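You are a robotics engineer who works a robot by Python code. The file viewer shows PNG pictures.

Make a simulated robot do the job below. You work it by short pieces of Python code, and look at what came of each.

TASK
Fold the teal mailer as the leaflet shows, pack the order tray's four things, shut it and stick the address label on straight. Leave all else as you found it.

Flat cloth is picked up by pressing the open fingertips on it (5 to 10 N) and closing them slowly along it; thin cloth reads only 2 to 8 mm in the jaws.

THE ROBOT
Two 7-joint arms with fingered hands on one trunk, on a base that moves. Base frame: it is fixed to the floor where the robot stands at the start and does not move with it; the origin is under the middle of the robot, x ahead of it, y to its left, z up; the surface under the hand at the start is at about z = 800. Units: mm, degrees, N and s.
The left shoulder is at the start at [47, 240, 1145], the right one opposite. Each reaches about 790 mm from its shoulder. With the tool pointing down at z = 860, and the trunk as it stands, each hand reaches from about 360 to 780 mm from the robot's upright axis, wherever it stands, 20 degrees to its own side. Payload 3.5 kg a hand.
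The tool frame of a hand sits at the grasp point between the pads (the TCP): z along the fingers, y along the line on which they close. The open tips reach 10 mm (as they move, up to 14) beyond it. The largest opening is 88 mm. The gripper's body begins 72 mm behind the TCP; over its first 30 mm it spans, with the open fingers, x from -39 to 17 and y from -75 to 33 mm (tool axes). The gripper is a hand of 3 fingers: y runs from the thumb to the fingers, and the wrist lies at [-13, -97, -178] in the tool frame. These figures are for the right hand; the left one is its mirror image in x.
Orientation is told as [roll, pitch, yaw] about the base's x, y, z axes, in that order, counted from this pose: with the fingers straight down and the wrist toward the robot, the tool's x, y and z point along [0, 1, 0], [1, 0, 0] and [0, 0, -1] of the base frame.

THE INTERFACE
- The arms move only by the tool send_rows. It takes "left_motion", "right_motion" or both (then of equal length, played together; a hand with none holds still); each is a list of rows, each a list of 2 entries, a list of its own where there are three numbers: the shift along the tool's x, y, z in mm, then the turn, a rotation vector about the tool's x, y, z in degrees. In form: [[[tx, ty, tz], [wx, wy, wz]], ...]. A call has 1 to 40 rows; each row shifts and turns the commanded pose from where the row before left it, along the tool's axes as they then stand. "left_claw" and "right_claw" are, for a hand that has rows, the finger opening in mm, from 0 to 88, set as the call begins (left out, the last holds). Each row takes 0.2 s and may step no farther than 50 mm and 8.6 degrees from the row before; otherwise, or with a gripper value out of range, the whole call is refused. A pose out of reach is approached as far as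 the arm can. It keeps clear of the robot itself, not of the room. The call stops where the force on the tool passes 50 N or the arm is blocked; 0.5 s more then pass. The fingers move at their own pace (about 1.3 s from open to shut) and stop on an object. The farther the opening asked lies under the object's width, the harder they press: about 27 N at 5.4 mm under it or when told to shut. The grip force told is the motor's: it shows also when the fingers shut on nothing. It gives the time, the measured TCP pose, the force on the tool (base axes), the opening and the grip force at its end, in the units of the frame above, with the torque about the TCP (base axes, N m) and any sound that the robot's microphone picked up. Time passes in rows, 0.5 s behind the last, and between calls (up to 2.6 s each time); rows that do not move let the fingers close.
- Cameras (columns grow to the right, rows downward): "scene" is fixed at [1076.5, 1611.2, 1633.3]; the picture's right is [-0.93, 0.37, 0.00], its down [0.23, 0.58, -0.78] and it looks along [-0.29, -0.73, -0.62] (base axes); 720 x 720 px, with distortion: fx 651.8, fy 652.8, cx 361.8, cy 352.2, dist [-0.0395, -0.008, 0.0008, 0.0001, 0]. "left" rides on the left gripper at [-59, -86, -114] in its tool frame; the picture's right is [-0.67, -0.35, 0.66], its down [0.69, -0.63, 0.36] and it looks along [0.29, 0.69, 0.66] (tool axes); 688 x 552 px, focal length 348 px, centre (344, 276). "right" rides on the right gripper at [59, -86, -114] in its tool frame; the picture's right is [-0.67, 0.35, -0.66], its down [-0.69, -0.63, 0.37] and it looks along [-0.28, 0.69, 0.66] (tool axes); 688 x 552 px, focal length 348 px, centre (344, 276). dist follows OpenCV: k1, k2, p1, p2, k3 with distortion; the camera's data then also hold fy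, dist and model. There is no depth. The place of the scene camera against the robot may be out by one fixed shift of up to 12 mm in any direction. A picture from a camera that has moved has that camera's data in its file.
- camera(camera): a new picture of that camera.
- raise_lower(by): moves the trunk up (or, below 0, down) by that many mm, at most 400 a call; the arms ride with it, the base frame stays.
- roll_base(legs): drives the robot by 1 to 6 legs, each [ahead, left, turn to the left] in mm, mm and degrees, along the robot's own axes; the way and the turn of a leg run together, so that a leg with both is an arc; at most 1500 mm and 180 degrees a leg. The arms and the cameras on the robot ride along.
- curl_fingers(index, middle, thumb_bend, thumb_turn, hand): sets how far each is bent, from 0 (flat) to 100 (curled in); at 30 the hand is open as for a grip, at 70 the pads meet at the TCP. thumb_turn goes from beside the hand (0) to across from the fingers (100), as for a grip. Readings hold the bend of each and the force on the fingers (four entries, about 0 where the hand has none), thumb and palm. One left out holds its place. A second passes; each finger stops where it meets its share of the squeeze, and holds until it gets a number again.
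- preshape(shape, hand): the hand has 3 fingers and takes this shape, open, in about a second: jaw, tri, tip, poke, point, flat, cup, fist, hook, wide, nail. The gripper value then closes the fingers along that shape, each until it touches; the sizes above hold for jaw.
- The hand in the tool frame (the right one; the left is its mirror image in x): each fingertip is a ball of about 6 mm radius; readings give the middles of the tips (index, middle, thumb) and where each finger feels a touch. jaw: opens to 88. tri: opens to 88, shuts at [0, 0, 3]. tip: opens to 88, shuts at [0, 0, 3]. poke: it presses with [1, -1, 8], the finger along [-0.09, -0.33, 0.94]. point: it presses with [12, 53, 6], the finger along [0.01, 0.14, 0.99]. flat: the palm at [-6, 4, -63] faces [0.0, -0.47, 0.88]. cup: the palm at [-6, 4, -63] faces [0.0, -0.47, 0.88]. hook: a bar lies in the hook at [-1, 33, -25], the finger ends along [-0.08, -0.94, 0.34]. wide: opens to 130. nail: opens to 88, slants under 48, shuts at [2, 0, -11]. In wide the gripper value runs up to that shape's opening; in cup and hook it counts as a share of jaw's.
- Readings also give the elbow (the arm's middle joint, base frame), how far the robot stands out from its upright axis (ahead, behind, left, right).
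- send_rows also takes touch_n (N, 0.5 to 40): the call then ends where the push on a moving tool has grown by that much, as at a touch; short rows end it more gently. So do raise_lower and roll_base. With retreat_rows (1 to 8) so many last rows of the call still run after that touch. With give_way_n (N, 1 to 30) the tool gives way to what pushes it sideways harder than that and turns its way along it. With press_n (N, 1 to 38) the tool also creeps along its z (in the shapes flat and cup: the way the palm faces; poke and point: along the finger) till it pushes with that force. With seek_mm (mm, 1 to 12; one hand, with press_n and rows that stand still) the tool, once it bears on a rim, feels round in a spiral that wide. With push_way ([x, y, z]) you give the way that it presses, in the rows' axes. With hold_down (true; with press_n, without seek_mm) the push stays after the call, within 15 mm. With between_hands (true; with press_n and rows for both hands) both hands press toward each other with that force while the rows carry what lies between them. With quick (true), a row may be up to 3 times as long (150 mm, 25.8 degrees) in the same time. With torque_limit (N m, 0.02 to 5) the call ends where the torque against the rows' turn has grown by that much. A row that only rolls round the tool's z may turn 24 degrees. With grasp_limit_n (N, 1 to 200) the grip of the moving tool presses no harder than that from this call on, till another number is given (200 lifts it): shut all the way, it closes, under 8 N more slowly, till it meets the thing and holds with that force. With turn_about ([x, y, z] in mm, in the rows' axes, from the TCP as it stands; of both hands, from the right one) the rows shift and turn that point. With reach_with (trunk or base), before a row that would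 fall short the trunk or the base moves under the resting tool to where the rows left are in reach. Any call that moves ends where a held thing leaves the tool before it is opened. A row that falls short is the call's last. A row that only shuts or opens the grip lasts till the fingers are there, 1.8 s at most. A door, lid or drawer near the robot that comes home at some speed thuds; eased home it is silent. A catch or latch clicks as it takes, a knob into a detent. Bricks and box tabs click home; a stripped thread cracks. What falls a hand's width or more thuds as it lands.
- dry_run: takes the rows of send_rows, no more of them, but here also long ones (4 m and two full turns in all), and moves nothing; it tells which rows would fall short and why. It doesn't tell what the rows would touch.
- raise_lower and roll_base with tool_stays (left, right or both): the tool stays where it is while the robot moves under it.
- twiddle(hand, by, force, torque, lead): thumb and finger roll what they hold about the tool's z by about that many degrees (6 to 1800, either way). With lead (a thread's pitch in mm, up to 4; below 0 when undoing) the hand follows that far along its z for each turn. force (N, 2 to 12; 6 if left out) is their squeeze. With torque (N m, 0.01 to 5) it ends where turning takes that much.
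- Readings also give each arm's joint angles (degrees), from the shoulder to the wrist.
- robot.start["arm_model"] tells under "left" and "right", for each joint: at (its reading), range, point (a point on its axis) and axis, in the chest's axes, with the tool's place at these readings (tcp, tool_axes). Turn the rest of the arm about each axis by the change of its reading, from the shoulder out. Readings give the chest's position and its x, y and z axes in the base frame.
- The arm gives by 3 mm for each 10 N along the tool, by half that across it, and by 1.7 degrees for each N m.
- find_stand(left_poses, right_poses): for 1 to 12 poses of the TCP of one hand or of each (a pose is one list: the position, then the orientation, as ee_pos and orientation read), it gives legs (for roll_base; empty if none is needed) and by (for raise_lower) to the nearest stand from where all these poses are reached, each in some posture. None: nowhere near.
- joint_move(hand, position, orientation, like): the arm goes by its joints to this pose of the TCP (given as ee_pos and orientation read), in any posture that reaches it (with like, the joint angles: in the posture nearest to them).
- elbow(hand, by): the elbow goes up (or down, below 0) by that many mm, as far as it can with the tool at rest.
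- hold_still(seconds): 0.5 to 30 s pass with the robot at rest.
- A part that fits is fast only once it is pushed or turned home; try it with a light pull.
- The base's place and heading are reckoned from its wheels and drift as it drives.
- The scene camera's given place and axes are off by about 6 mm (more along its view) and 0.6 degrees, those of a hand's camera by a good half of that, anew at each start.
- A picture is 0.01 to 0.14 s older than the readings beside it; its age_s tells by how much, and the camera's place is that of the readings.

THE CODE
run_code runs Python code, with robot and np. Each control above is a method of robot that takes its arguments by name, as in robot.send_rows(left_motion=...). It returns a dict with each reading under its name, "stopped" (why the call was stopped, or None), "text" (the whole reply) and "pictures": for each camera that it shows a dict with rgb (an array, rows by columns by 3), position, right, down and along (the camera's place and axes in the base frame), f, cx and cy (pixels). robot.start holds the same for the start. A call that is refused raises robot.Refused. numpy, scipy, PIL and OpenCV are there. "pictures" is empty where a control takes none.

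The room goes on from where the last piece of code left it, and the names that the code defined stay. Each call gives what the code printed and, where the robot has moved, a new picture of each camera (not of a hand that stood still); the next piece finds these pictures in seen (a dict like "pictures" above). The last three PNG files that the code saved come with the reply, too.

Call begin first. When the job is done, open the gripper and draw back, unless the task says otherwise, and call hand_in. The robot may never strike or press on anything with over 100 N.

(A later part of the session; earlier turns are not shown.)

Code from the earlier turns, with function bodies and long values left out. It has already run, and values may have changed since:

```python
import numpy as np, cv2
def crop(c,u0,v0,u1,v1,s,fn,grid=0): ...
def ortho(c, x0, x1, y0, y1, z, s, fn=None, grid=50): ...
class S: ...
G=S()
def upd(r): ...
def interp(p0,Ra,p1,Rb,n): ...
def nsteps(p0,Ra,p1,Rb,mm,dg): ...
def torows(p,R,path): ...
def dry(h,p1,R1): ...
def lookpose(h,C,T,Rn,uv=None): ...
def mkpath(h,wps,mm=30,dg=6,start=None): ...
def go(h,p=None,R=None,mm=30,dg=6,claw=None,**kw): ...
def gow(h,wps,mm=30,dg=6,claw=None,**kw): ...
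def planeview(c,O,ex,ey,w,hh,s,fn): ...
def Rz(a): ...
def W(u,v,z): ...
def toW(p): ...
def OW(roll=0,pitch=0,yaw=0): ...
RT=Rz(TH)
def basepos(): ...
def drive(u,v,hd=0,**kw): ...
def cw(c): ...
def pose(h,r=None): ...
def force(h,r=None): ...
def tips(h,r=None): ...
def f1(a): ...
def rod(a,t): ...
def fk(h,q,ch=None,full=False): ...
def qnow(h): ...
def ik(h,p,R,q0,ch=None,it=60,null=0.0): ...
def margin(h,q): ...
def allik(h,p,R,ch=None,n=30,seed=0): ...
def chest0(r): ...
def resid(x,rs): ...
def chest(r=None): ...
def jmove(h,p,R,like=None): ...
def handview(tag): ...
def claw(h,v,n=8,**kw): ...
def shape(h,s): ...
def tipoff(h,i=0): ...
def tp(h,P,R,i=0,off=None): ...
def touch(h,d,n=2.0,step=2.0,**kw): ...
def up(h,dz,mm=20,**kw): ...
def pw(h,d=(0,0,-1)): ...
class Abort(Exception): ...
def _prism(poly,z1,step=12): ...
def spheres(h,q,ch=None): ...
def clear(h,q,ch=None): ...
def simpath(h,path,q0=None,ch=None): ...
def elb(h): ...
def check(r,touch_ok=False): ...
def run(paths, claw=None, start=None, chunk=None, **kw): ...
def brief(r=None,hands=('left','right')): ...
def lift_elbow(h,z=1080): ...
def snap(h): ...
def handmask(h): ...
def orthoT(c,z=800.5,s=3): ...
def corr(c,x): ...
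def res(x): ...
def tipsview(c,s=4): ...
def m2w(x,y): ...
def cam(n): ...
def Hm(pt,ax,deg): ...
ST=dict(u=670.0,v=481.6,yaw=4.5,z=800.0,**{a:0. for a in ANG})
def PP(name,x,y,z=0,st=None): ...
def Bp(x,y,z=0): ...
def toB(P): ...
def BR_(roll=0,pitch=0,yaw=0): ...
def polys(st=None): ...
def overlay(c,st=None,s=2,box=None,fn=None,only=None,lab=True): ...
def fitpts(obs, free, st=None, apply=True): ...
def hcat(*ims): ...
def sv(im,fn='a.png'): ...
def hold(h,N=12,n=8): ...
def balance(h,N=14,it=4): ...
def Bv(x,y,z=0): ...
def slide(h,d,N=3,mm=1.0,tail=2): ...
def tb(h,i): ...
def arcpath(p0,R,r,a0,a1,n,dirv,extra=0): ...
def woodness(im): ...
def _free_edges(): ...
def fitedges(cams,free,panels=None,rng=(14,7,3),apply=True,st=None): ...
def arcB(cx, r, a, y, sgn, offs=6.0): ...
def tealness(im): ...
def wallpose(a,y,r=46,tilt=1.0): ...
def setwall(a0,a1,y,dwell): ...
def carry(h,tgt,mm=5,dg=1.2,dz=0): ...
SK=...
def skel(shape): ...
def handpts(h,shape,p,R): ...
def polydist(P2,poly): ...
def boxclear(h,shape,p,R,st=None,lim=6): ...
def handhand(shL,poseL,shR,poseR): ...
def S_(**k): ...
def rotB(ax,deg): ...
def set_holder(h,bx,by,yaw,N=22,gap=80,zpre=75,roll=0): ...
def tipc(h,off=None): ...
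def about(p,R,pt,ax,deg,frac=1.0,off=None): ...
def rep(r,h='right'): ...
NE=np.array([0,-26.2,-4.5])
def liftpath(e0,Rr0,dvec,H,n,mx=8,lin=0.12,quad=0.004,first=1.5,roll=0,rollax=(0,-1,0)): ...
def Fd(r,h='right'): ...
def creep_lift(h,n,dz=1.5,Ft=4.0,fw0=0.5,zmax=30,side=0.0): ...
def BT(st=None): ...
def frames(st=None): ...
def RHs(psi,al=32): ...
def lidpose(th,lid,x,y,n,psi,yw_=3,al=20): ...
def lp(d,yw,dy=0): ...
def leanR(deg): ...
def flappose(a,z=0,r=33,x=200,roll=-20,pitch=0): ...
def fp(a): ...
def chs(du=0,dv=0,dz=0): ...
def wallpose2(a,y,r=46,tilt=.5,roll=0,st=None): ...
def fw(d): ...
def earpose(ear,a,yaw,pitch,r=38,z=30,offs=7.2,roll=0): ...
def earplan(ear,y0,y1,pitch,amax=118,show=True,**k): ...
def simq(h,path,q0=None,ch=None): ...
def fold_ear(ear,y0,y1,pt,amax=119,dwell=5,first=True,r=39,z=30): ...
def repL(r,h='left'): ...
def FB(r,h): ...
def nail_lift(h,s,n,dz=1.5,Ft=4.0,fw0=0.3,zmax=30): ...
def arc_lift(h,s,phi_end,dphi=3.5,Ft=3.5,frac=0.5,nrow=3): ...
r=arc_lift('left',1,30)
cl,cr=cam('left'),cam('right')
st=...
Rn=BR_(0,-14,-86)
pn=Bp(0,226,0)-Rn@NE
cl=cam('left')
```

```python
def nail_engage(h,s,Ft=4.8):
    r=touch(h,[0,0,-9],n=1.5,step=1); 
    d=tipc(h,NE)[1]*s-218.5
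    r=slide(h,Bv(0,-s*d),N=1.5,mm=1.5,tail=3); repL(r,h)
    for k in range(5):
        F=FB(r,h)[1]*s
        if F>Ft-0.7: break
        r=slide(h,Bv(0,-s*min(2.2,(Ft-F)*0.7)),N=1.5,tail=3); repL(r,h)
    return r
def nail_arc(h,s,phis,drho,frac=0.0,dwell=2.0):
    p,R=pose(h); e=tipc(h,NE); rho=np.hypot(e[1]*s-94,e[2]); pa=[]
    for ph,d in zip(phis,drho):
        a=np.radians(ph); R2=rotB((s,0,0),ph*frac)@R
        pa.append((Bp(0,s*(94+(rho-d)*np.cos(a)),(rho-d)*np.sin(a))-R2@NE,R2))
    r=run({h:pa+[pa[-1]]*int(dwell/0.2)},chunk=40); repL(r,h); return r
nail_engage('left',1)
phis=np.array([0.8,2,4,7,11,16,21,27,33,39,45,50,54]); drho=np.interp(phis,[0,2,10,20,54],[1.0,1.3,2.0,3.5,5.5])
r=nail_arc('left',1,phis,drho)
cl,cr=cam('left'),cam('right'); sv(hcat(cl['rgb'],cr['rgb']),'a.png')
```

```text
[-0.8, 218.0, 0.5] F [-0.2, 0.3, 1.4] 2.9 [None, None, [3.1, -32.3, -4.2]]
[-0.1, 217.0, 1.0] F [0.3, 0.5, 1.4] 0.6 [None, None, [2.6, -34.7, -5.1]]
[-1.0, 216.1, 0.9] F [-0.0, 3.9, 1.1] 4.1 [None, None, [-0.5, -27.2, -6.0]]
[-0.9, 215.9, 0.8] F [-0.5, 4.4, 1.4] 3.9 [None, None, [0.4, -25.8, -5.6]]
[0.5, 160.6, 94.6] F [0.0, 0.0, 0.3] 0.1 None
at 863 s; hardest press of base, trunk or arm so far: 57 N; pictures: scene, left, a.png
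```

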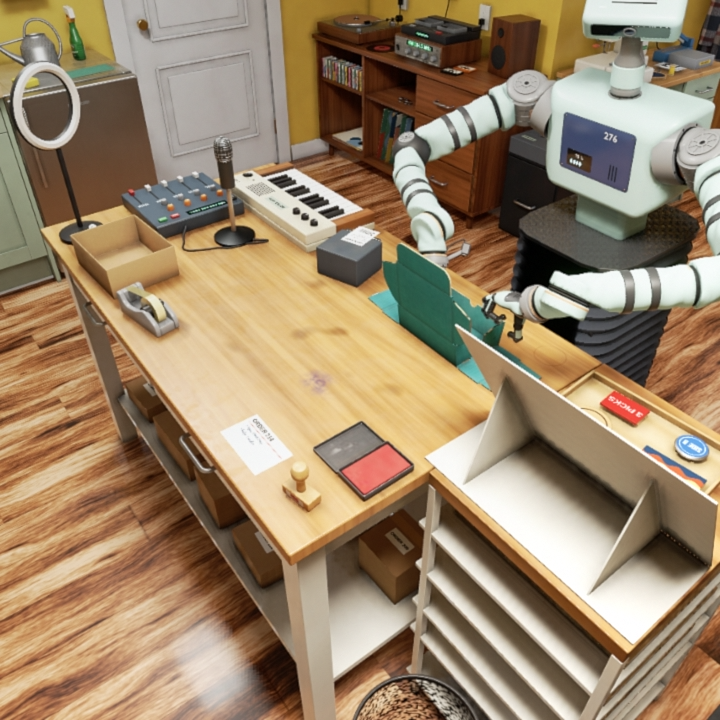

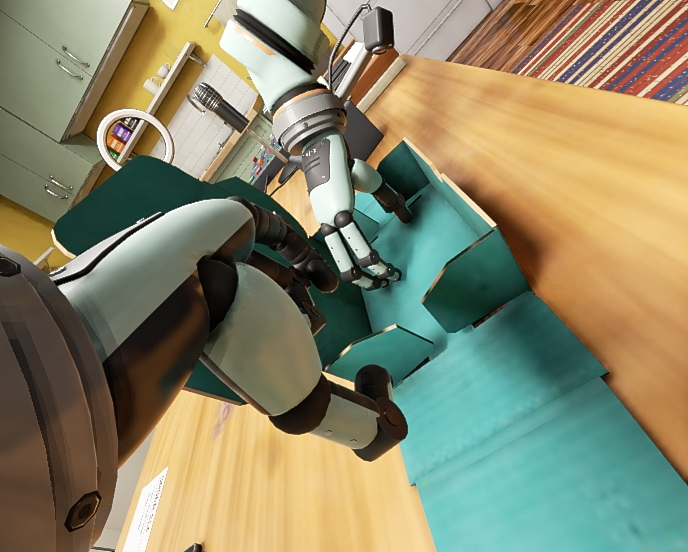

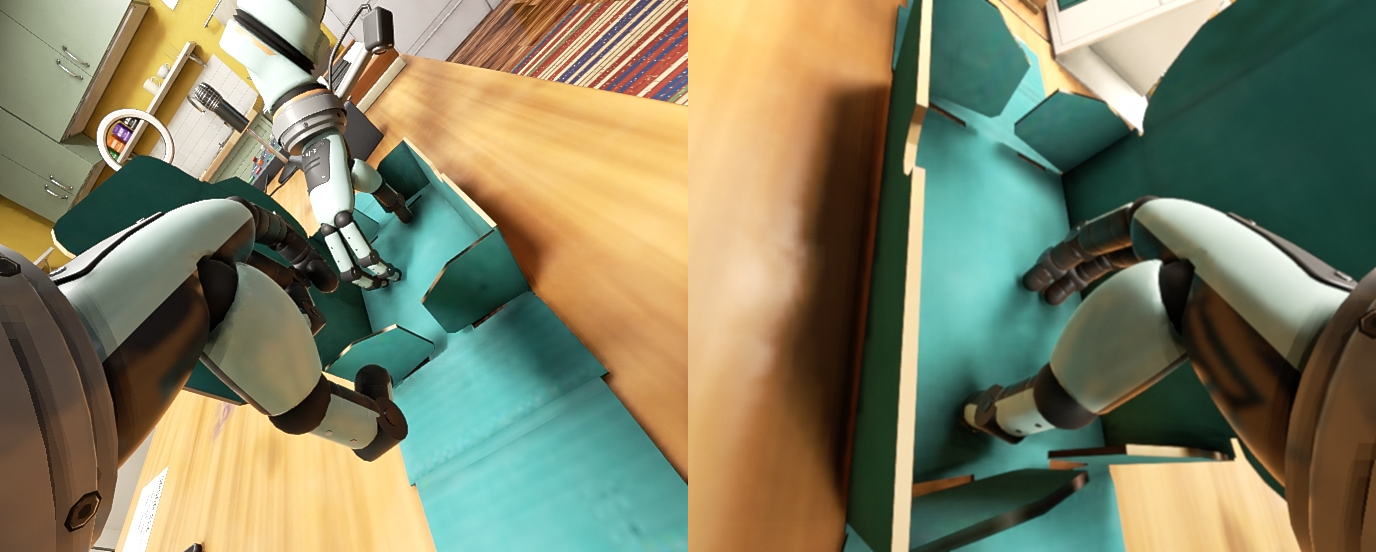

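```python
Rn=BR_(0,-14,-86); pn=Bp(0,228,0)-Rn@NE
gow('left',[(pn+[0,0,70],Rn),(pn+[0,0,25],Rn)],mm=15)
cl=cam('left'); sv(hcat(overlay(cl,s=3,box=(300,150,620,502)),overlay(cam('right'),s=4,box=(190,0,470,200))))
```

```text
at 865 s; hardest press of base, trunk or arm so far: 57 N; pictures: scene, left
```

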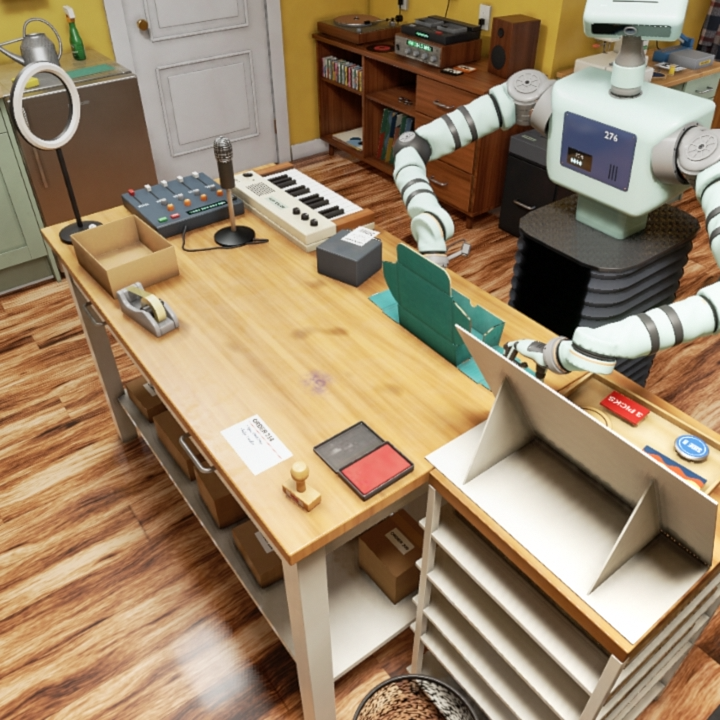

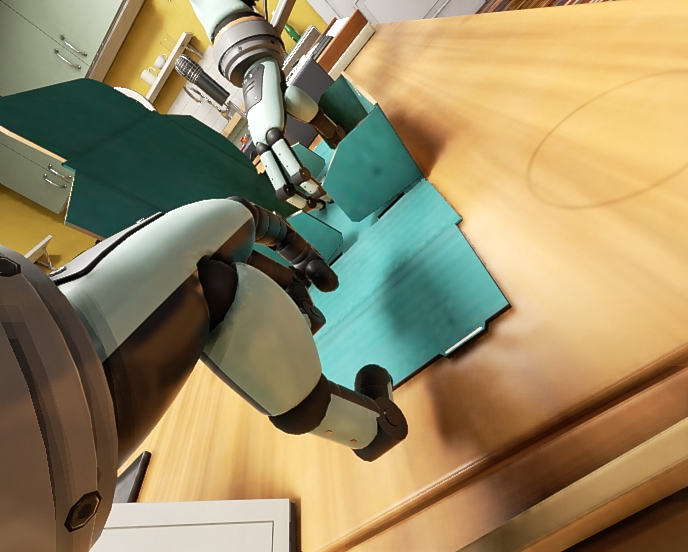

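```python
up('left',60); shape('left','flat'); print(G.last['left_fingertips'])
FTh={'left':np.array([8.7,82,-9.]),'right':np.array([-8.7,82,-9.])}
def sidepose(s,phi,r=95,bx=-22,yaw=-68,pitch=-10,offs=7.5):
    h='left' if s>0 else 'right'; a=np.radians(phi)
    P=Bp(bx,s*(94+r*np.cos(a)+offs*np.sin(a)),r*np.sin(a)-offs*np.cos(a))
    return tp(h,P,BR_(0,pitch,yaw*s),off=FTh[h])
for yw in (-68,-55,-45):
    q0=tp('left',Bp(-22,240,12),BR_(0,-10,yw),off=FTh['left']); q1=tp('left',Bp(-22,188,9),BR_(0,-10,yw),off=FTh['left'])
    print(yw,simq('left',mkpath('left',[(q0[0]+[0,0,50],q0[1]),q0,q1]+[sidepose(1,a,yaw=yw) for a in range(15,95,10)],15,4)))
for a in (25,35,45,60,75,90): print(a,boxclear('left','flat',*sidepose(1,a,yaw=-55),S_(oL=a),lim=3))
pw_,Rw=wallpose2(ST['F'],35,r=44,roll=10,tilt=.7); print(simq('right',mkpath('right',[(pose('right')[0]+[0,0,90],None),(pw_+[0,0,50],Rw),(pw_,Rw)],15,4)),boxclear('right','jaw36',pw_,Rw,lim=14))
```

```text
[[-8.9, 78.5, -16.7], [8.8, 83.3, -10.2], [-42.2, 41.8, -38.1]]
-68 {'clear': (23, 'palm', 'tray'), 'err': 0.2, 'margin': 17, 'elbow_z': 1072, 'q': array([ 58.,  77., -67., 111., 116., -35., -29.]), 'min|q6|': 35, 'maxstep': 3}
-55 {'clear': (23, 'palm', 'tray'), 'err': 0.2, 'margin': 18, 'elbow_z': 1087, 'q': array([ 61.,  79., -74., 121.,  76., -26.,  16.]), 'min|q6|': 17, 'maxstep': 6}
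-45 {'clear': (24, 'palm', 'tray'), 'err': 0.2, 'margin': 17, 'elbow_z': 1081, 'q': array([ 43.,  74., -53., 127.,  60., -44.,  41.]), 'min|q6|': 8, 'maxstep': 19}
25 midM-iL:-7i midD-iL:-4o idxD-iL:-2i idxM-iL:-1i midP-iL:-0i idxP-iL:2i
35 midM-iL:-4o idxM-iL:-3i idxD-iL:-3i midD-iL:-2o idxP-iL:-2i midP-iL:0o
45 idxM-iL:-7i idxD-iL:-5i idxP-iL:-2o midM-iL:0o midD-iL:1o
60 idxD-iL:-6i idxM-iL:-5o midD-iL:1o
75 idxD-iL:-5o idxM-iL:-1o midD-iL:1o
90 idxD-iL:-6i midD-iL:1o
{'clear': (90, 'palm', 'table'), 'err': 0.0, 'margin': 31, 'elbow_z': 1011, 'q': array([  67.,   25.,  -75.,  109.,   49., -103.,  130.]), 'min|q6|': 52, 'maxstep': 8} idxM-F:13i idxD-F:13i
at 867 s; hardest press of base, trunk or arm so far: 57 N; pictures: scene, left
```

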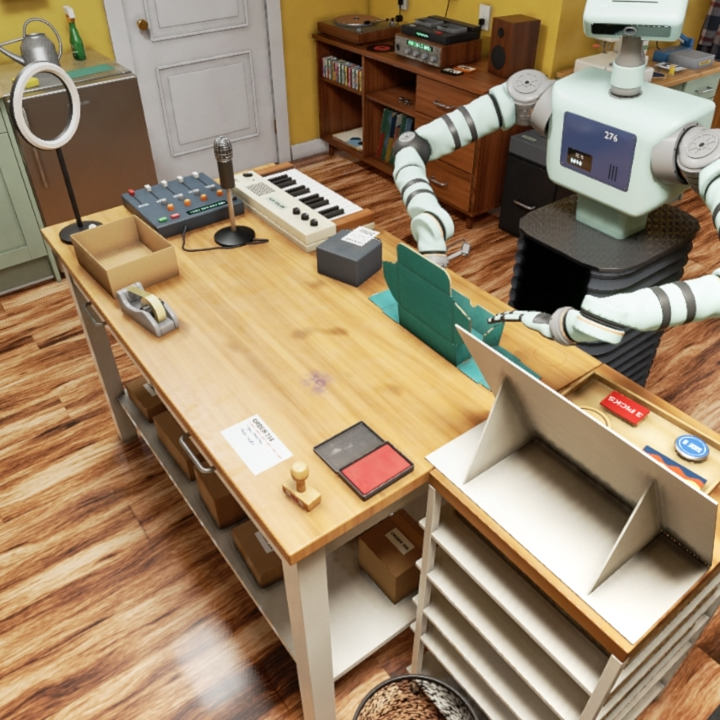

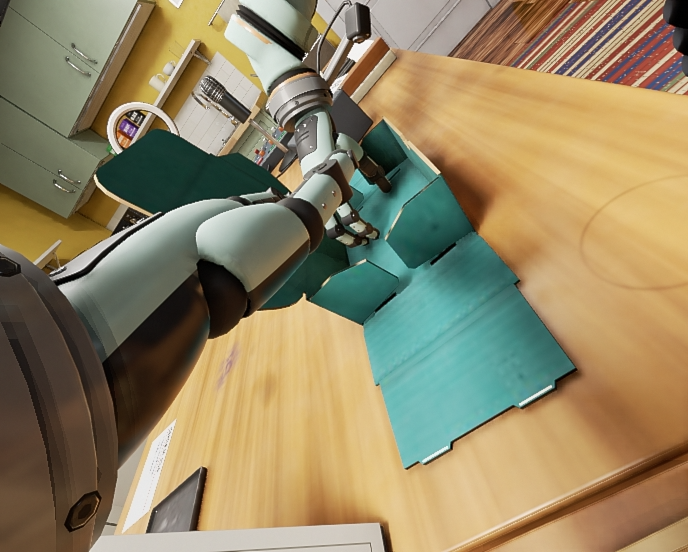

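```python
p,R=pose('right'); up('right',10,mm=4)
pw_,Rw=wallpose2(ST['F'],35,r=43,roll=10,tilt=.9)
gow('right',[(p+Bv(-5,0,85),R),(pw_+[0,0,55],Rw)],mm=20,claw=36); lift_elbow('right',1060)
cr=cam('right'); cl=cam('left'); fitedges([cl,cr],['u','v','yaw'],panels=['oL','iL','oR','iR'],rng=(6,3))
pw_,Rw=wallpose2(ST['F'],35,r=43,roll=10,tilt=.9)
go('right',pw_+Rw[:,1]*1,Rw,mm=10,touch_n=3); r=claw('right',0,8,grasp_limit_n=27); brief(r,['right'])
q0=tp('left',Bp(-22,233,11),BR_(0,-10,-68),off=FTh['left'])
gow('left',[(q0[0]+[0,0,50],q0[1]),q0],mm=15); brief(hands=['left'])
cr=cam('right'); cl=cam('left'); sv(hcat(overlay(cl,s=1.3),overlay(cr,s=1.3)),'a.png')
```

```text
{'u': 642.6, 'v': 490.7, 'yaw': 0.4} n 181 med 0.54
t=880.5
 R p=[574.6, 525.4, 842.7] o=[10.3, -8.7, 0.5] F=[0.0, -0.2, -0.3] gap=0.0 ff=[17.1, 7.1, 24.1, 0.1] tips=[[575.8, 530.8, 841.1], [577.9, 516.2, 839.9], [567.5, 524.1, 840.6]] elb=[ 460.  194. 1037.]
 left_mean force: [-0.11, 0.13, 0.12]
 right_mean force: [0.26, 0.18, 0.0]
 right_touch: [[4.5, -2.1, 2.3], [-9.6, 0.3, 1.8], [-1.0, -4.1, 0.9]]
t=884.9
 L p=[579.5, 792.7, 789.7] o=[0.0, -10.0, -67.7] F=[0.4, 0.6, 0.3] gap=80.8 ff=[0.0, 0.0, 0.0, 0.1] tips=[[599.4, 718.6, 824.4], [620.7, 716.6, 820.8], [563.4, 743.9, 836.9]] elb=[ 292.  991. 1077.]
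 right_touch: [[4.4, -1.9, 3.4], [-6.2, -0.8, 2.1], [1.7, -5.0, 2.4]]
at 885 s; hardest press of base, trunk or arm so far: 57 N; pictures: scene, right, left, a.png
```

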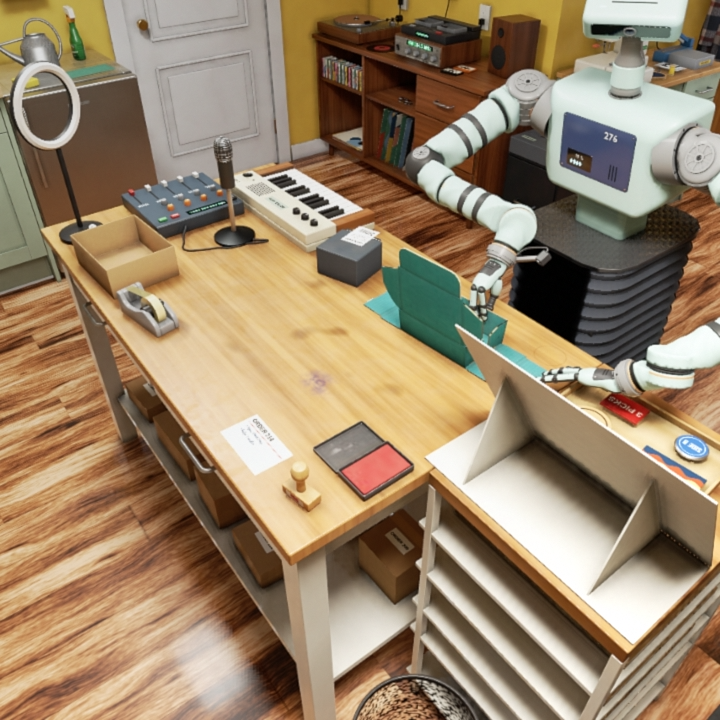

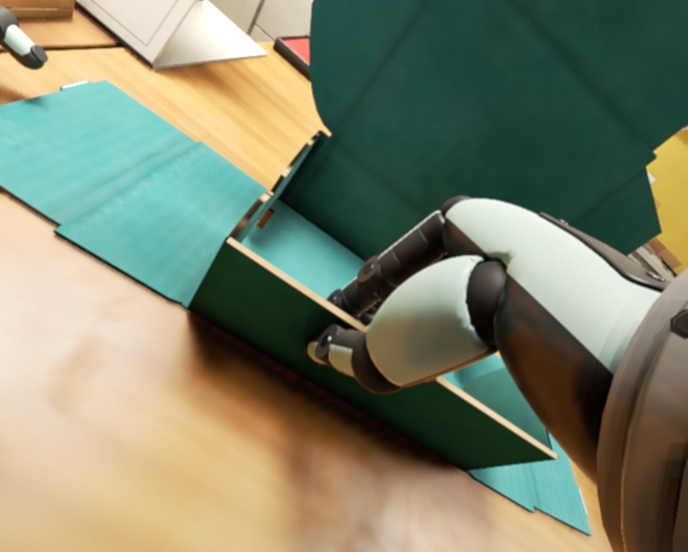

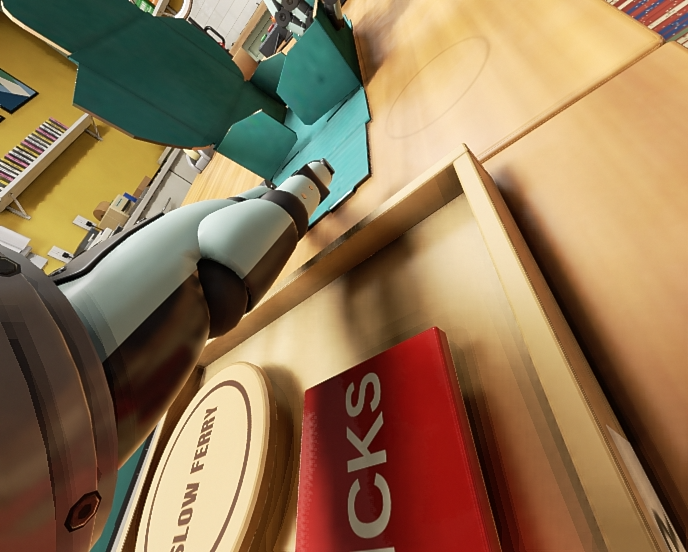

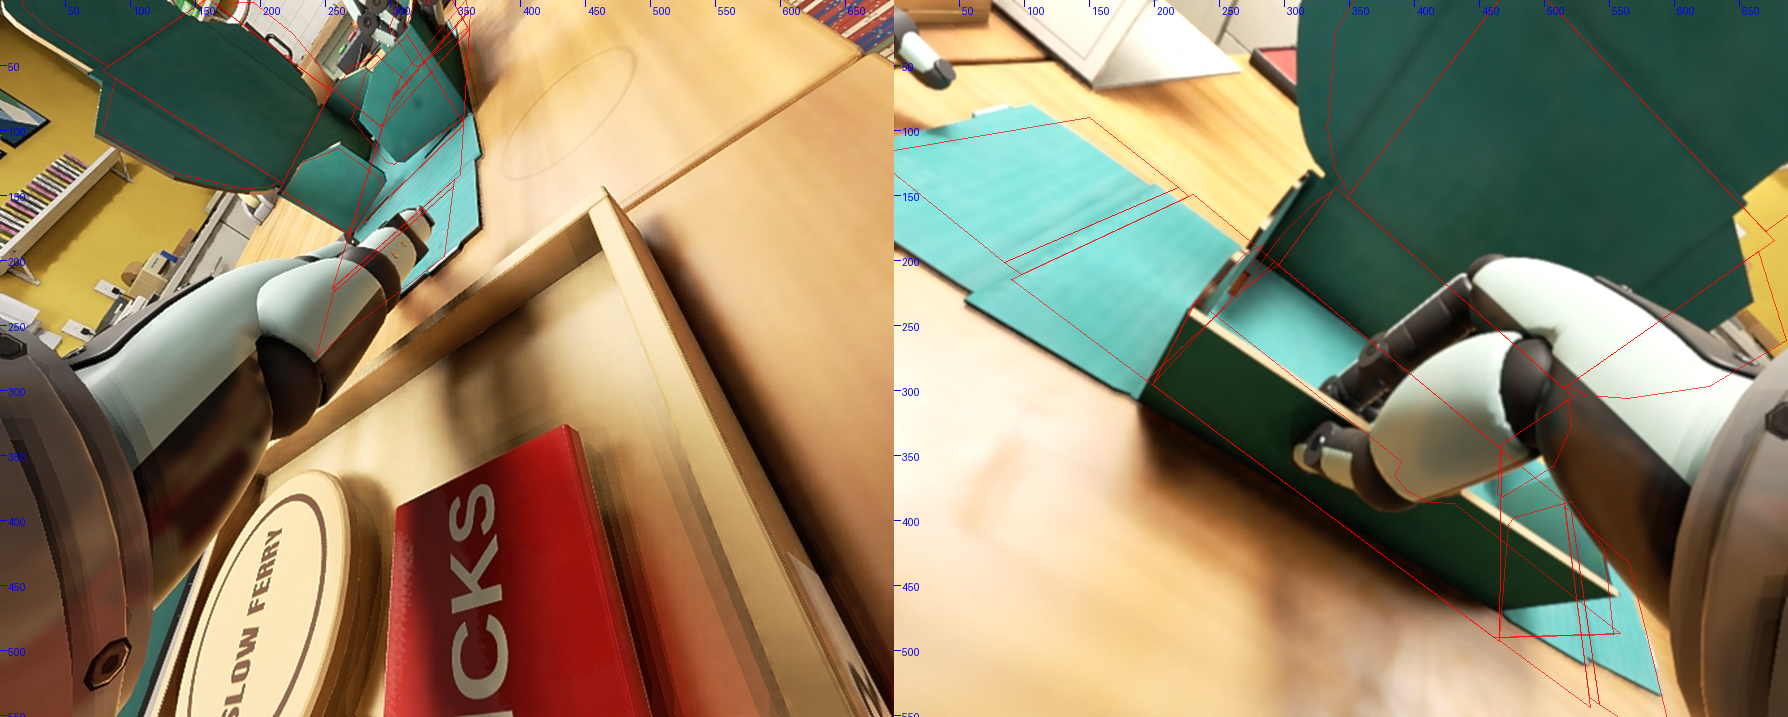

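```python
print(G.last['left_fingertips'],G.last['left_bend'])
fitpts([(cr,'oL',-60.3,153,56,231),(cr,'oL',60.3,153,202,142),(cr,'iL',53.3,216.7,106,81),(cr,'F',-118.4,91.2,229,239),(cr,'F',-118.4,-91.2,555,457),(cr,'iR',-53.3,-216.7,589,534),(cl,'iL',-53.3,216.7,370,172)],['u','v','yaw','F'])
sv(hcat(overlay(cl,s=1.3),overlay(cr,s=1.3)),'a.png')
```

```text
[[-9.7, 80.9, -21.0], [9.3, 90.1, -15.7], [-33.4, 46.6, -39.7]] [0.0, 0.0, 70.0, 0.0]
{'u': 643.0, 'v': 497.5, 'yaw': 7.0, 'F': 84.2} res [ 2.7  0.9 -0.9  1.1  0.4  1.  -2.1  0.1 -1.6 -1.2 -0.6  1.   2.1  0.7]
at 885 s; hardest press of base, trunk or arm so far: 57 N; pictures: a.png
```

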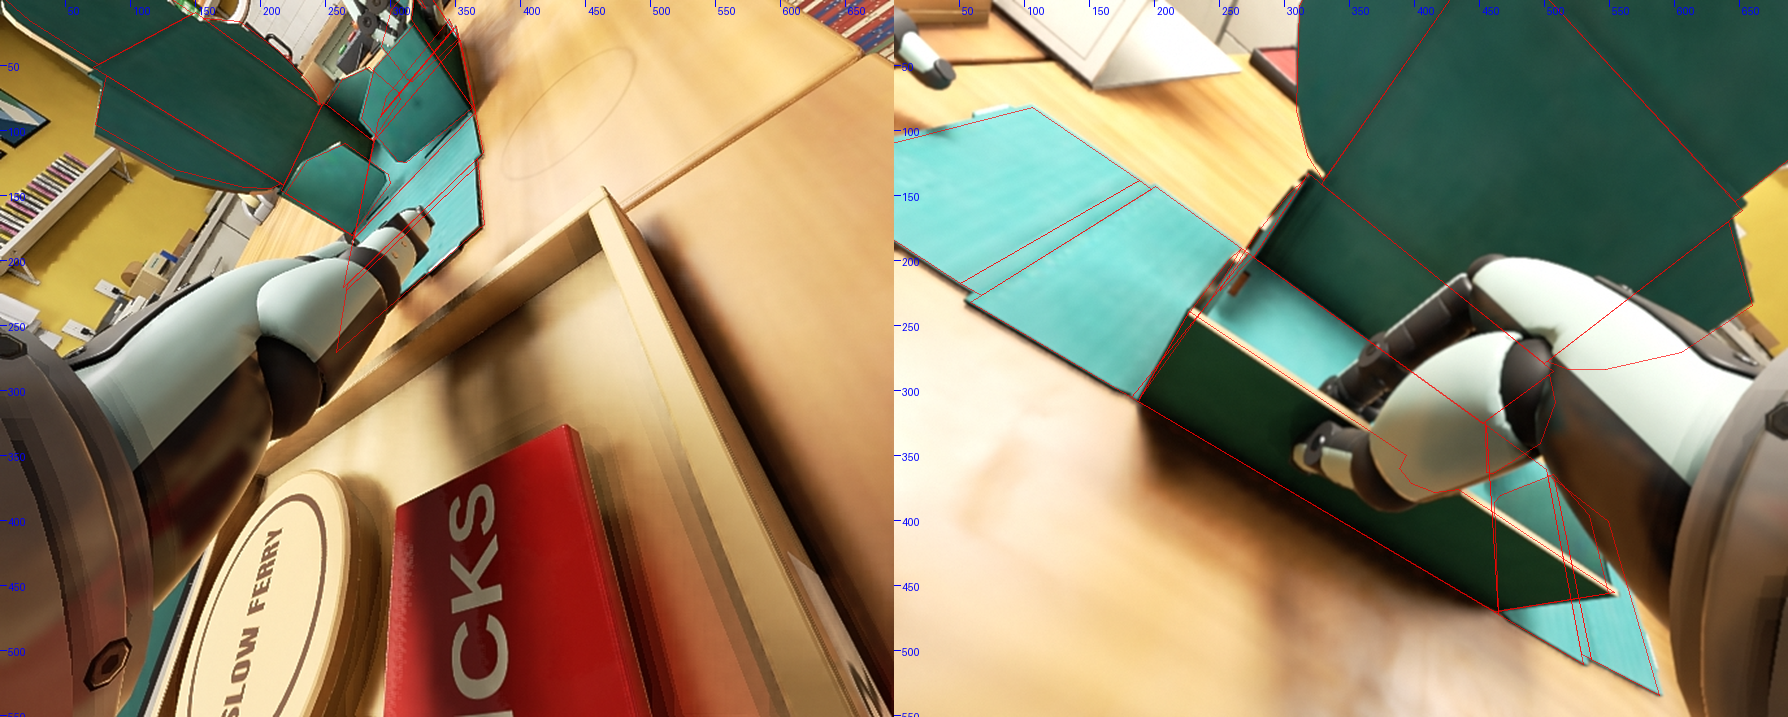

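```python
FTh={'left':np.array([9.3,90.1,-15.7]),'right':np.array([-9.3,90.1,-15.7])}
SK['flat']=dict(i=[(52,-44),(69,-31),(81,-21)],m=[(57,-43),(76,-27),(90,-16)],t=[(22,2,-62),(30,29,-48),(34,46,-39)])
Rf=BR_(0,-5,-75)
go('left',*tp('left',Bp(-12,236,19),Rf,off=FTh['left']),mm=8)
pR0,RR0=pose('right')
go('right',pR0+[0,0,38],rotB((1,0,0),7)@RR0,mm=6,dg=1.5); brief()
cr=cam('right'); cl=cam('left'); sv(hcat(overlay(cl,s=1.3),overlay(cr,s=1.3)),'a.png')
```

```text
t=887.8
 L p=[559.4, 810.7, 796.6] o=[-0.1, -5.0, -68.1] F=[-0.6, -0.8, -0.9] gap=80.8 ff=[0.0, 0.0, 0.0, 0.0] tips=[[579.8, 734.0, 824.6], [601.0, 732.2, 820.1], [544.5, 758.4, 840.3]] elb=[ 286.  997. 1099.]
 R p=[575.6, 525.7, 880.6] o=[17.1, -7.7, -0.6] F=[-0.7, -0.3, 0.2] gap=0.0 ff=[18.6, 6.8, 25.3, 0.0] tips=[[576.8, 531.3, 879.6], [579.8, 519.2, 877.2], [568.6, 527.8, 877.9]] elb=[ 466.  172. 1051.]
 right_touch: [[4.9, -1.5, 2.9], [-6.9, -0.9, 1.8], [0.9, -2.5, 2.2]]
at 888 s; hardest press of base, trunk or arm so far: 57 N; pictures: scene, right, left, a.png
```

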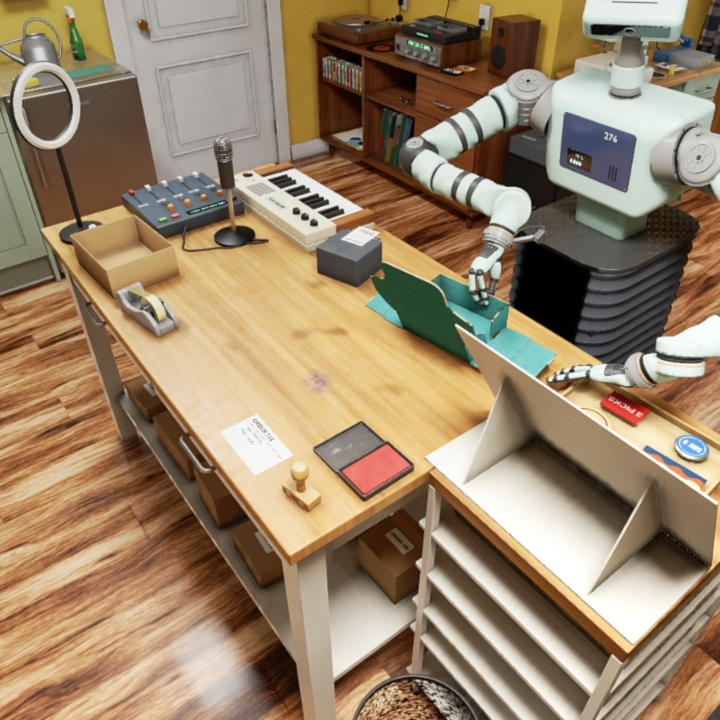

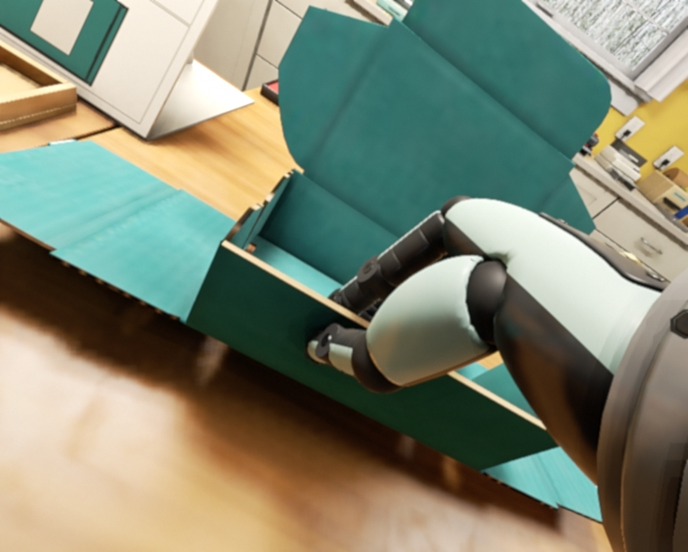

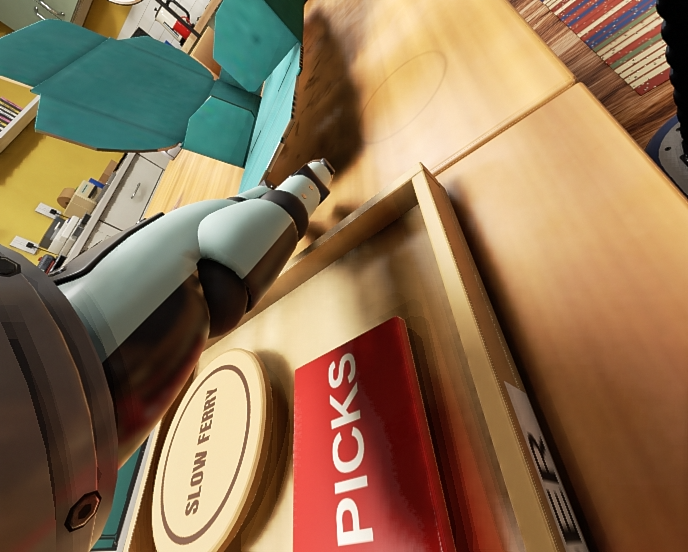

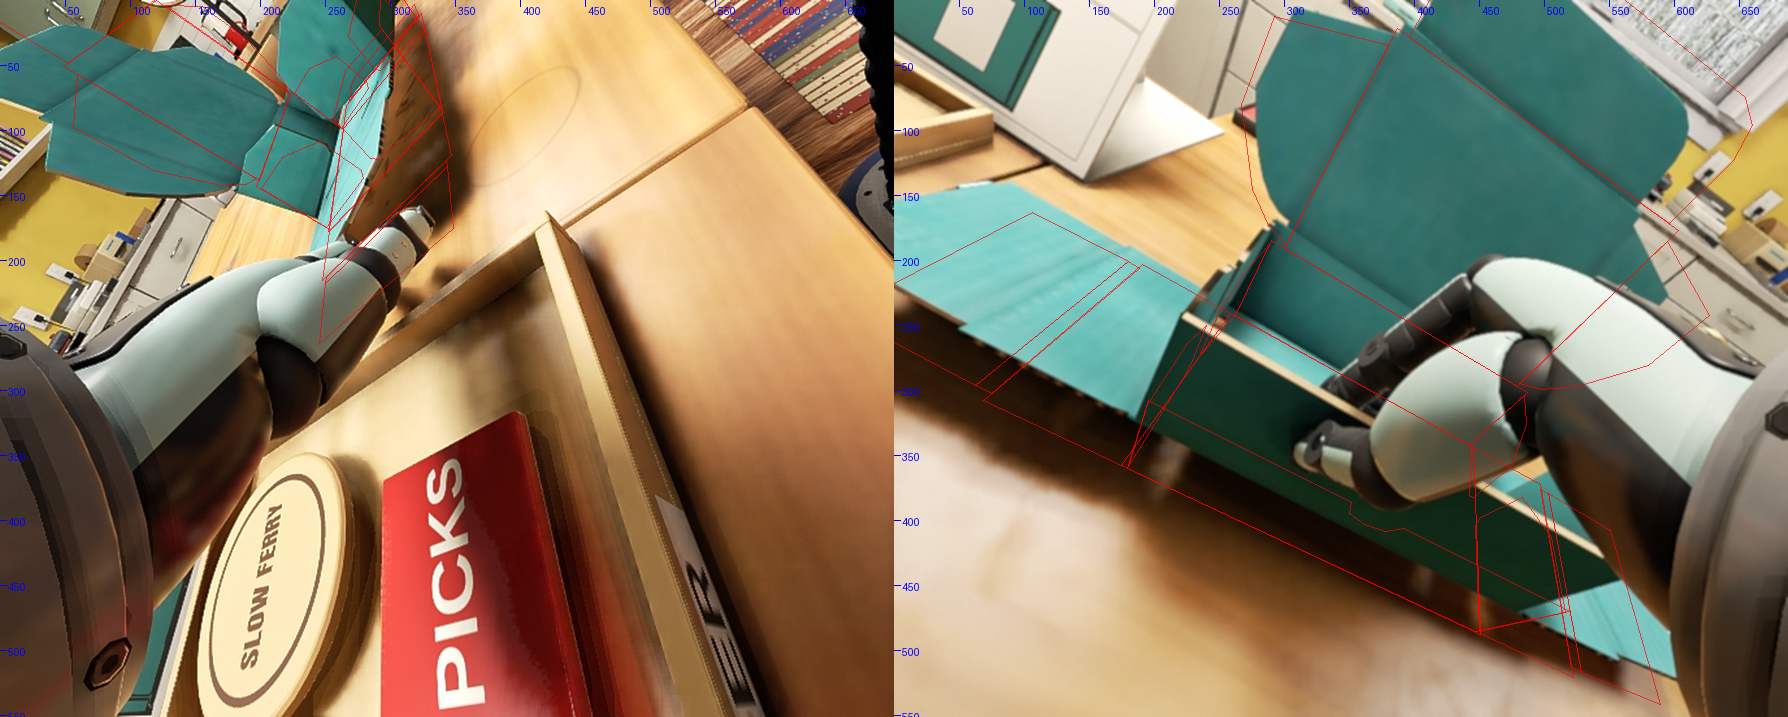

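```python
ST0=dict(ST)
st=fitpts([(cr,'oL',-60.3,153,52,252),(cr,'oL',60.3,153,180,189),(cr,'iL',53.3,216.7,91,141),(cr,'F',-118.4,91.2,223,241),(cr,'oL',-60.3,94,187,321),(cr,'oR',-60.3,-94,484,470),(cr,'oR',-60.3,-153,556,507),(cl,'iL',-53.3,216.7,291,121),(cr,'B',117.5,90.8,292,171)],['u','v','z','yaw','tilt','lean','F','B'],apply=False)
S1=S_(**st); print([f1(toB(PP('iL',x,216.7,0,S1))) for x in (-53,-30,0,53)],[f1(toB(PP('iL',x,190,0,S1))) for x in (-53,-30,0)])
sv(hcat(overlay(cl,S1,s=1.3),overlay(cr,S1,s=1.3)),'a.png')
```

```text
{'u': 641.6, 'v': 501.4, 'z': 837.2, 'yaw': 8.7, 'tilt': -15.1, 'lean': 3.1, 'F': 72.5, 'B': 89.4} res [ 3.6 -0.7  2.3  0.9  0.1 -0.3 -0.1 -0.1 -4.3 -4.6 -0.3  0.5 -0.6  0.2
  4.7 -3.   0.3  0.3]
[[-57.5, 218.8, 46.6], [-35.3, 219.5, 40.6], [-6.4, 220.4, 32.8], [44.8, 221.9, 18.9]] [[-57.1, 192.2, 45.2], [-34.9, 192.8, 39.2], [-6.0, 193.7, 31.4]]
at 888 s; hardest press of base, trunk or arm so far: 57 N; pictures: a.png
```

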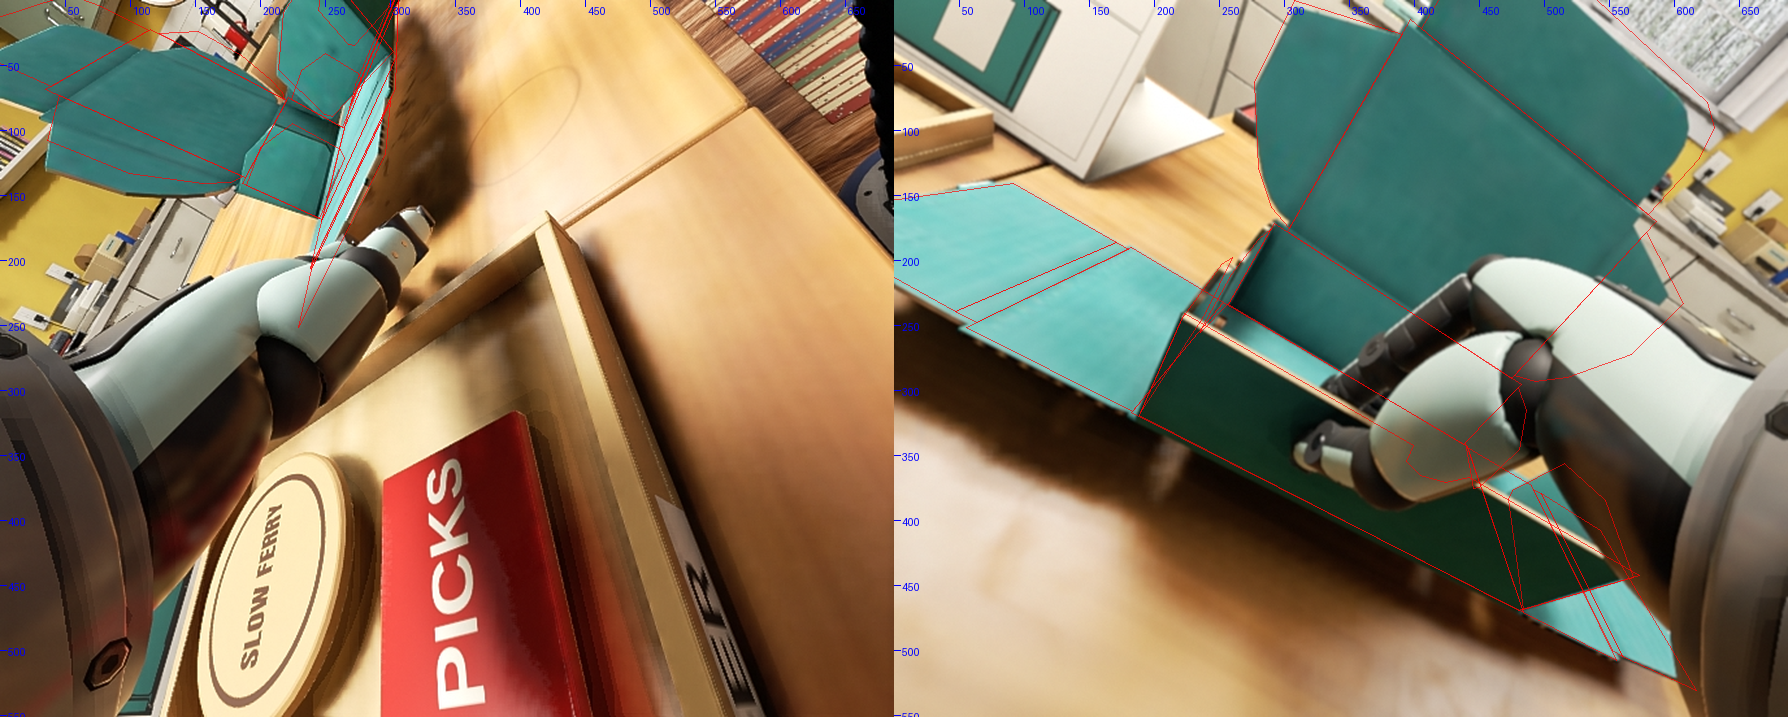

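```python
def fpos(by,z,bx=-22): return tp('left',Bp(bx,by,z),Rf,off=FTh['left'])
r=gow('left',[fpos(226,16),fpos(212,12),fpos(197,11)],mm=6); print(r['left_finger forces'])
pl=mkpath('left',[fpos(189,16)],1); pr=interp(*pose('right'),pR0+[0,0,0.5],RR0,len(pl))
r=run({'left':pl,'right':pr},chunk=40); brief(r)
cr=cam('right'); cl=cam('left'); sv(hcat(overlay(cl,S_(oL=20),s=1.3),overlay(cr,S_(oL=20),s=1.3)),'a.png')
```

```text
[0.3, 0.0, 0.0, 0.0, 0.0, 0.0]
t=892.2
 L p=[555.2, 761.5, 792.0] o=[-0.1, -5.0, -68.1] F=[0.7, 0.5, -0.6] gap=80.8 ff=[0.7, 0.0, 0.0, 0.0] tips=[[575.1, 685.6, 819.6], [596.1, 684.0, 815.8], [540.3, 709.2, 835.7]] elb=[ 300.  992. 1095.]
 R p=[576.3, 525.8, 842.8] o=[10.4, -8.8, 0.2] F=[0.3, -0.8, 0.9] gap=0.0 ff=[19.3, 5.0, 24.1, 0.1] tips=[[578.8, 531.9, 840.7], [580.2, 517.5, 838.6], [569.0, 526.7, 841.2]] elb=[ 466.  192. 1034.]
 left_touch: [[-8.9, 68.2, -44.0], None, None]
 right_touch: [[5.9, -1.3, 3.2], [-8.5, -1.4, 3.0], [2.7, -4.7, 2.1]]
at 892 s; hardest press of base, trunk or arm so far: 57 N; pictures: scene, right, left, a.png
```

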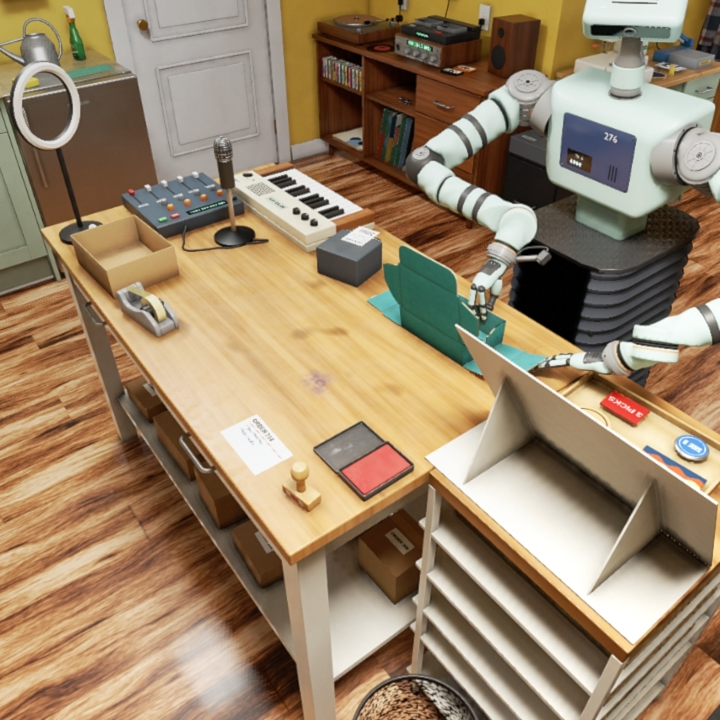

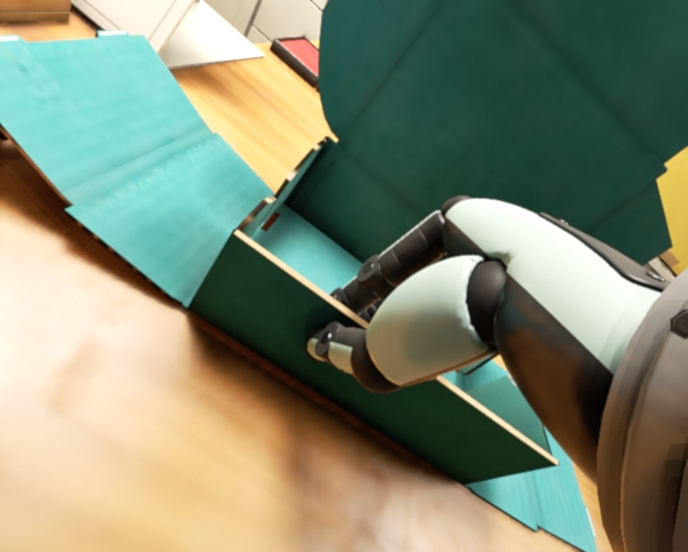

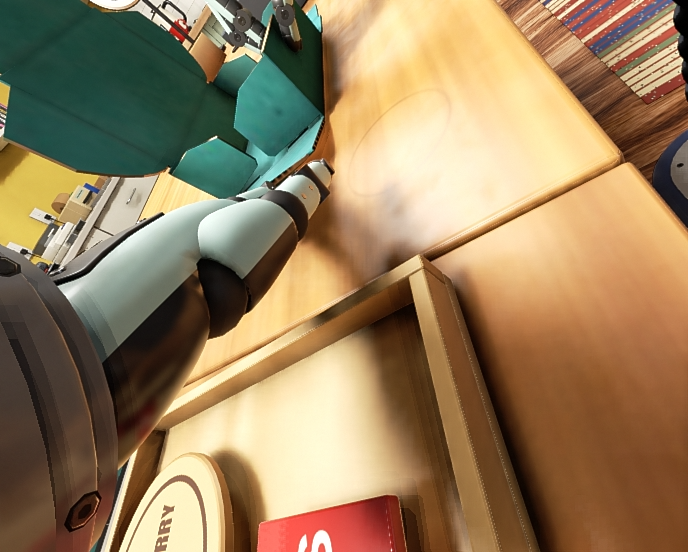

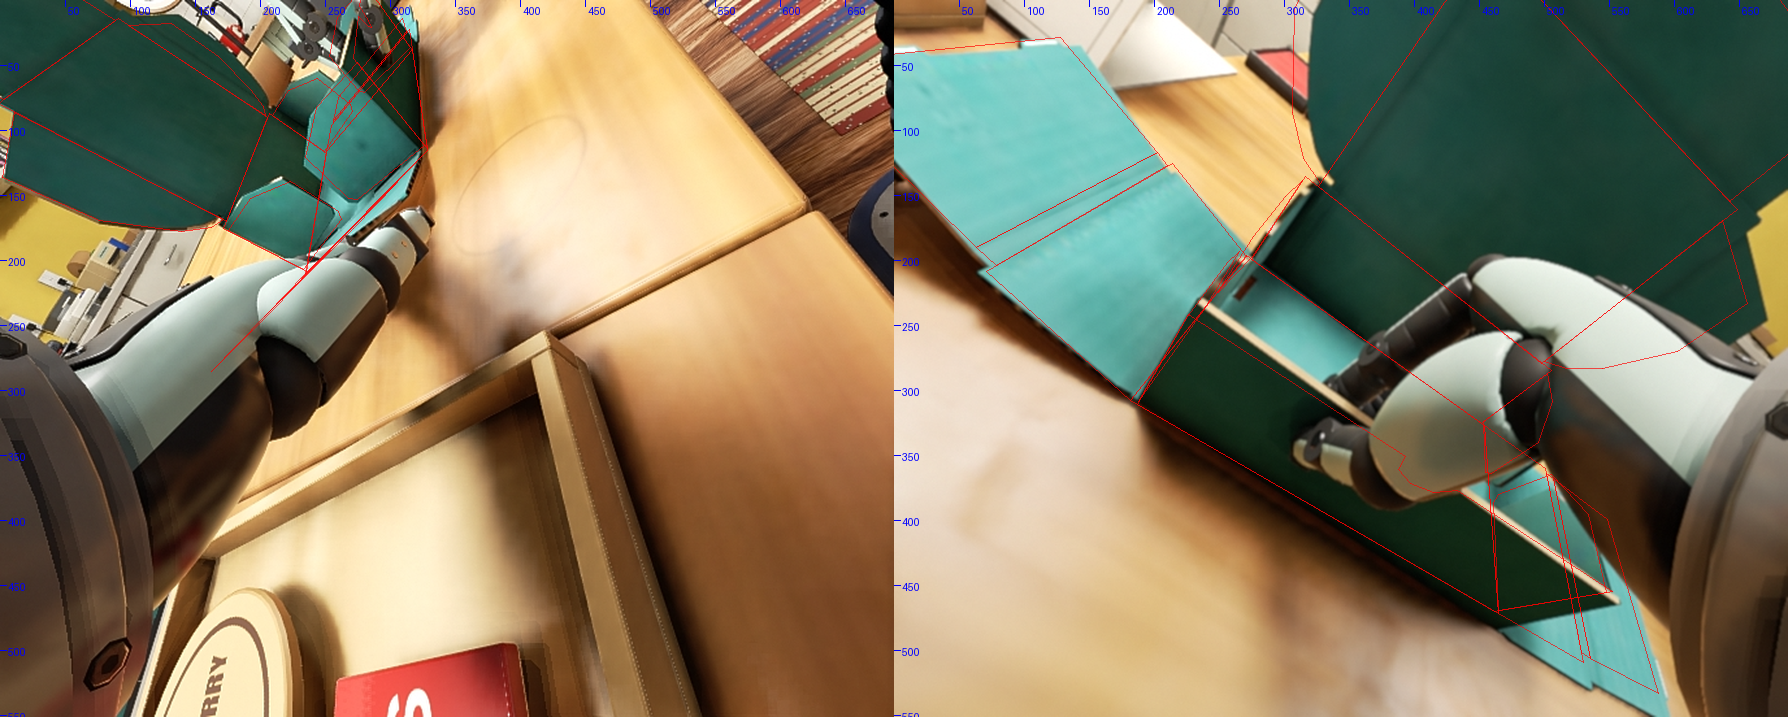

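```python
ST.update(yaw=5.0,u=643.5,v=495.5)
def sidepose(s,phi,r=95,bx=-22,yaw=-75,pitch=-5,offs=7.5):
    h='left' if s>0 else 'right'; a=np.radians(phi)
    P=Bp(bx,s*(94+r*np.cos(a)+offs*np.sin(a)),r*np.sin(a)-offs*np.cos(a))
    return tp(h,P,BR_(0,pitch,yaw*s),off=FTh[h])
wps=[sidepose(1,a,r=np.interp(a,[15,70],[95,82]),bx=np.interp(a,[15,70],[-22,-12]),yaw=np.interp(a,[15,70],[-73,-80]),pitch=np.interp(a,[15,70],[-5,-10])) for a in np.linspace(19,70,12)]
print(simq('left',wps))
r=run({'left':wps+[wps[-1]]*10},chunk=40); brief(r)
cr=cam('right'); cl=cam('left'); sv(hcat(overlay(cl,S_(oL=70),s=1.3),overlay(cr,S_(oL=70),s=1.3)),'a.png')
```

```text
{'clear': (39, 'palm', 'tray'), 'err': 0.1, 'margin': 32, 'elbow_z': 1093, 'q': array([ 50.,  74., -59., 100., 132., -47., -50.]), 'min|q6|': 40, 'maxstep': 1}
t=897.1
 L p=[589.3, 703.2, 841.7] o=[0.1, -9.7, -74.6] F=[-1.3, -0.3, -0.6] gap=0.0 ff=[0.0, 0.8, 0.0, 0.1] tips=[[600.2, 626.4, 877.9], [620.3, 623.5, 873.4], [567.4, 656.5, 888.6]] elb=[ 335.  972. 1095.]
 R p=[576.1, 526.0, 842.4] o=[10.4, -8.8, 0.2] F=[0.7, -1.0, 0.8] gap=0.0 ff=[20.1, 3.9, 23.7, 0.0] tips=[[578.6, 532.0, 840.3], [578.8, 517.5, 839.3], [568.9, 526.8, 840.8]] elb=[ 463.  194. 1033.]
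 left_mean force: [-0.19, 0.92, -0.33]
 left_touch: [None, [4.9, 97.1, -16.6], None]
 right_mean force: [0.14, -1.09, 0.26]
 right_touch: [[5.5, -0.8, 2.4], [-9.2, -1.8, 1.9], [0.9, -4.1, 2.6]]
at 897 s; hardest press of base, trunk or arm so far: 57 N; pictures: scene, left, a.png
```

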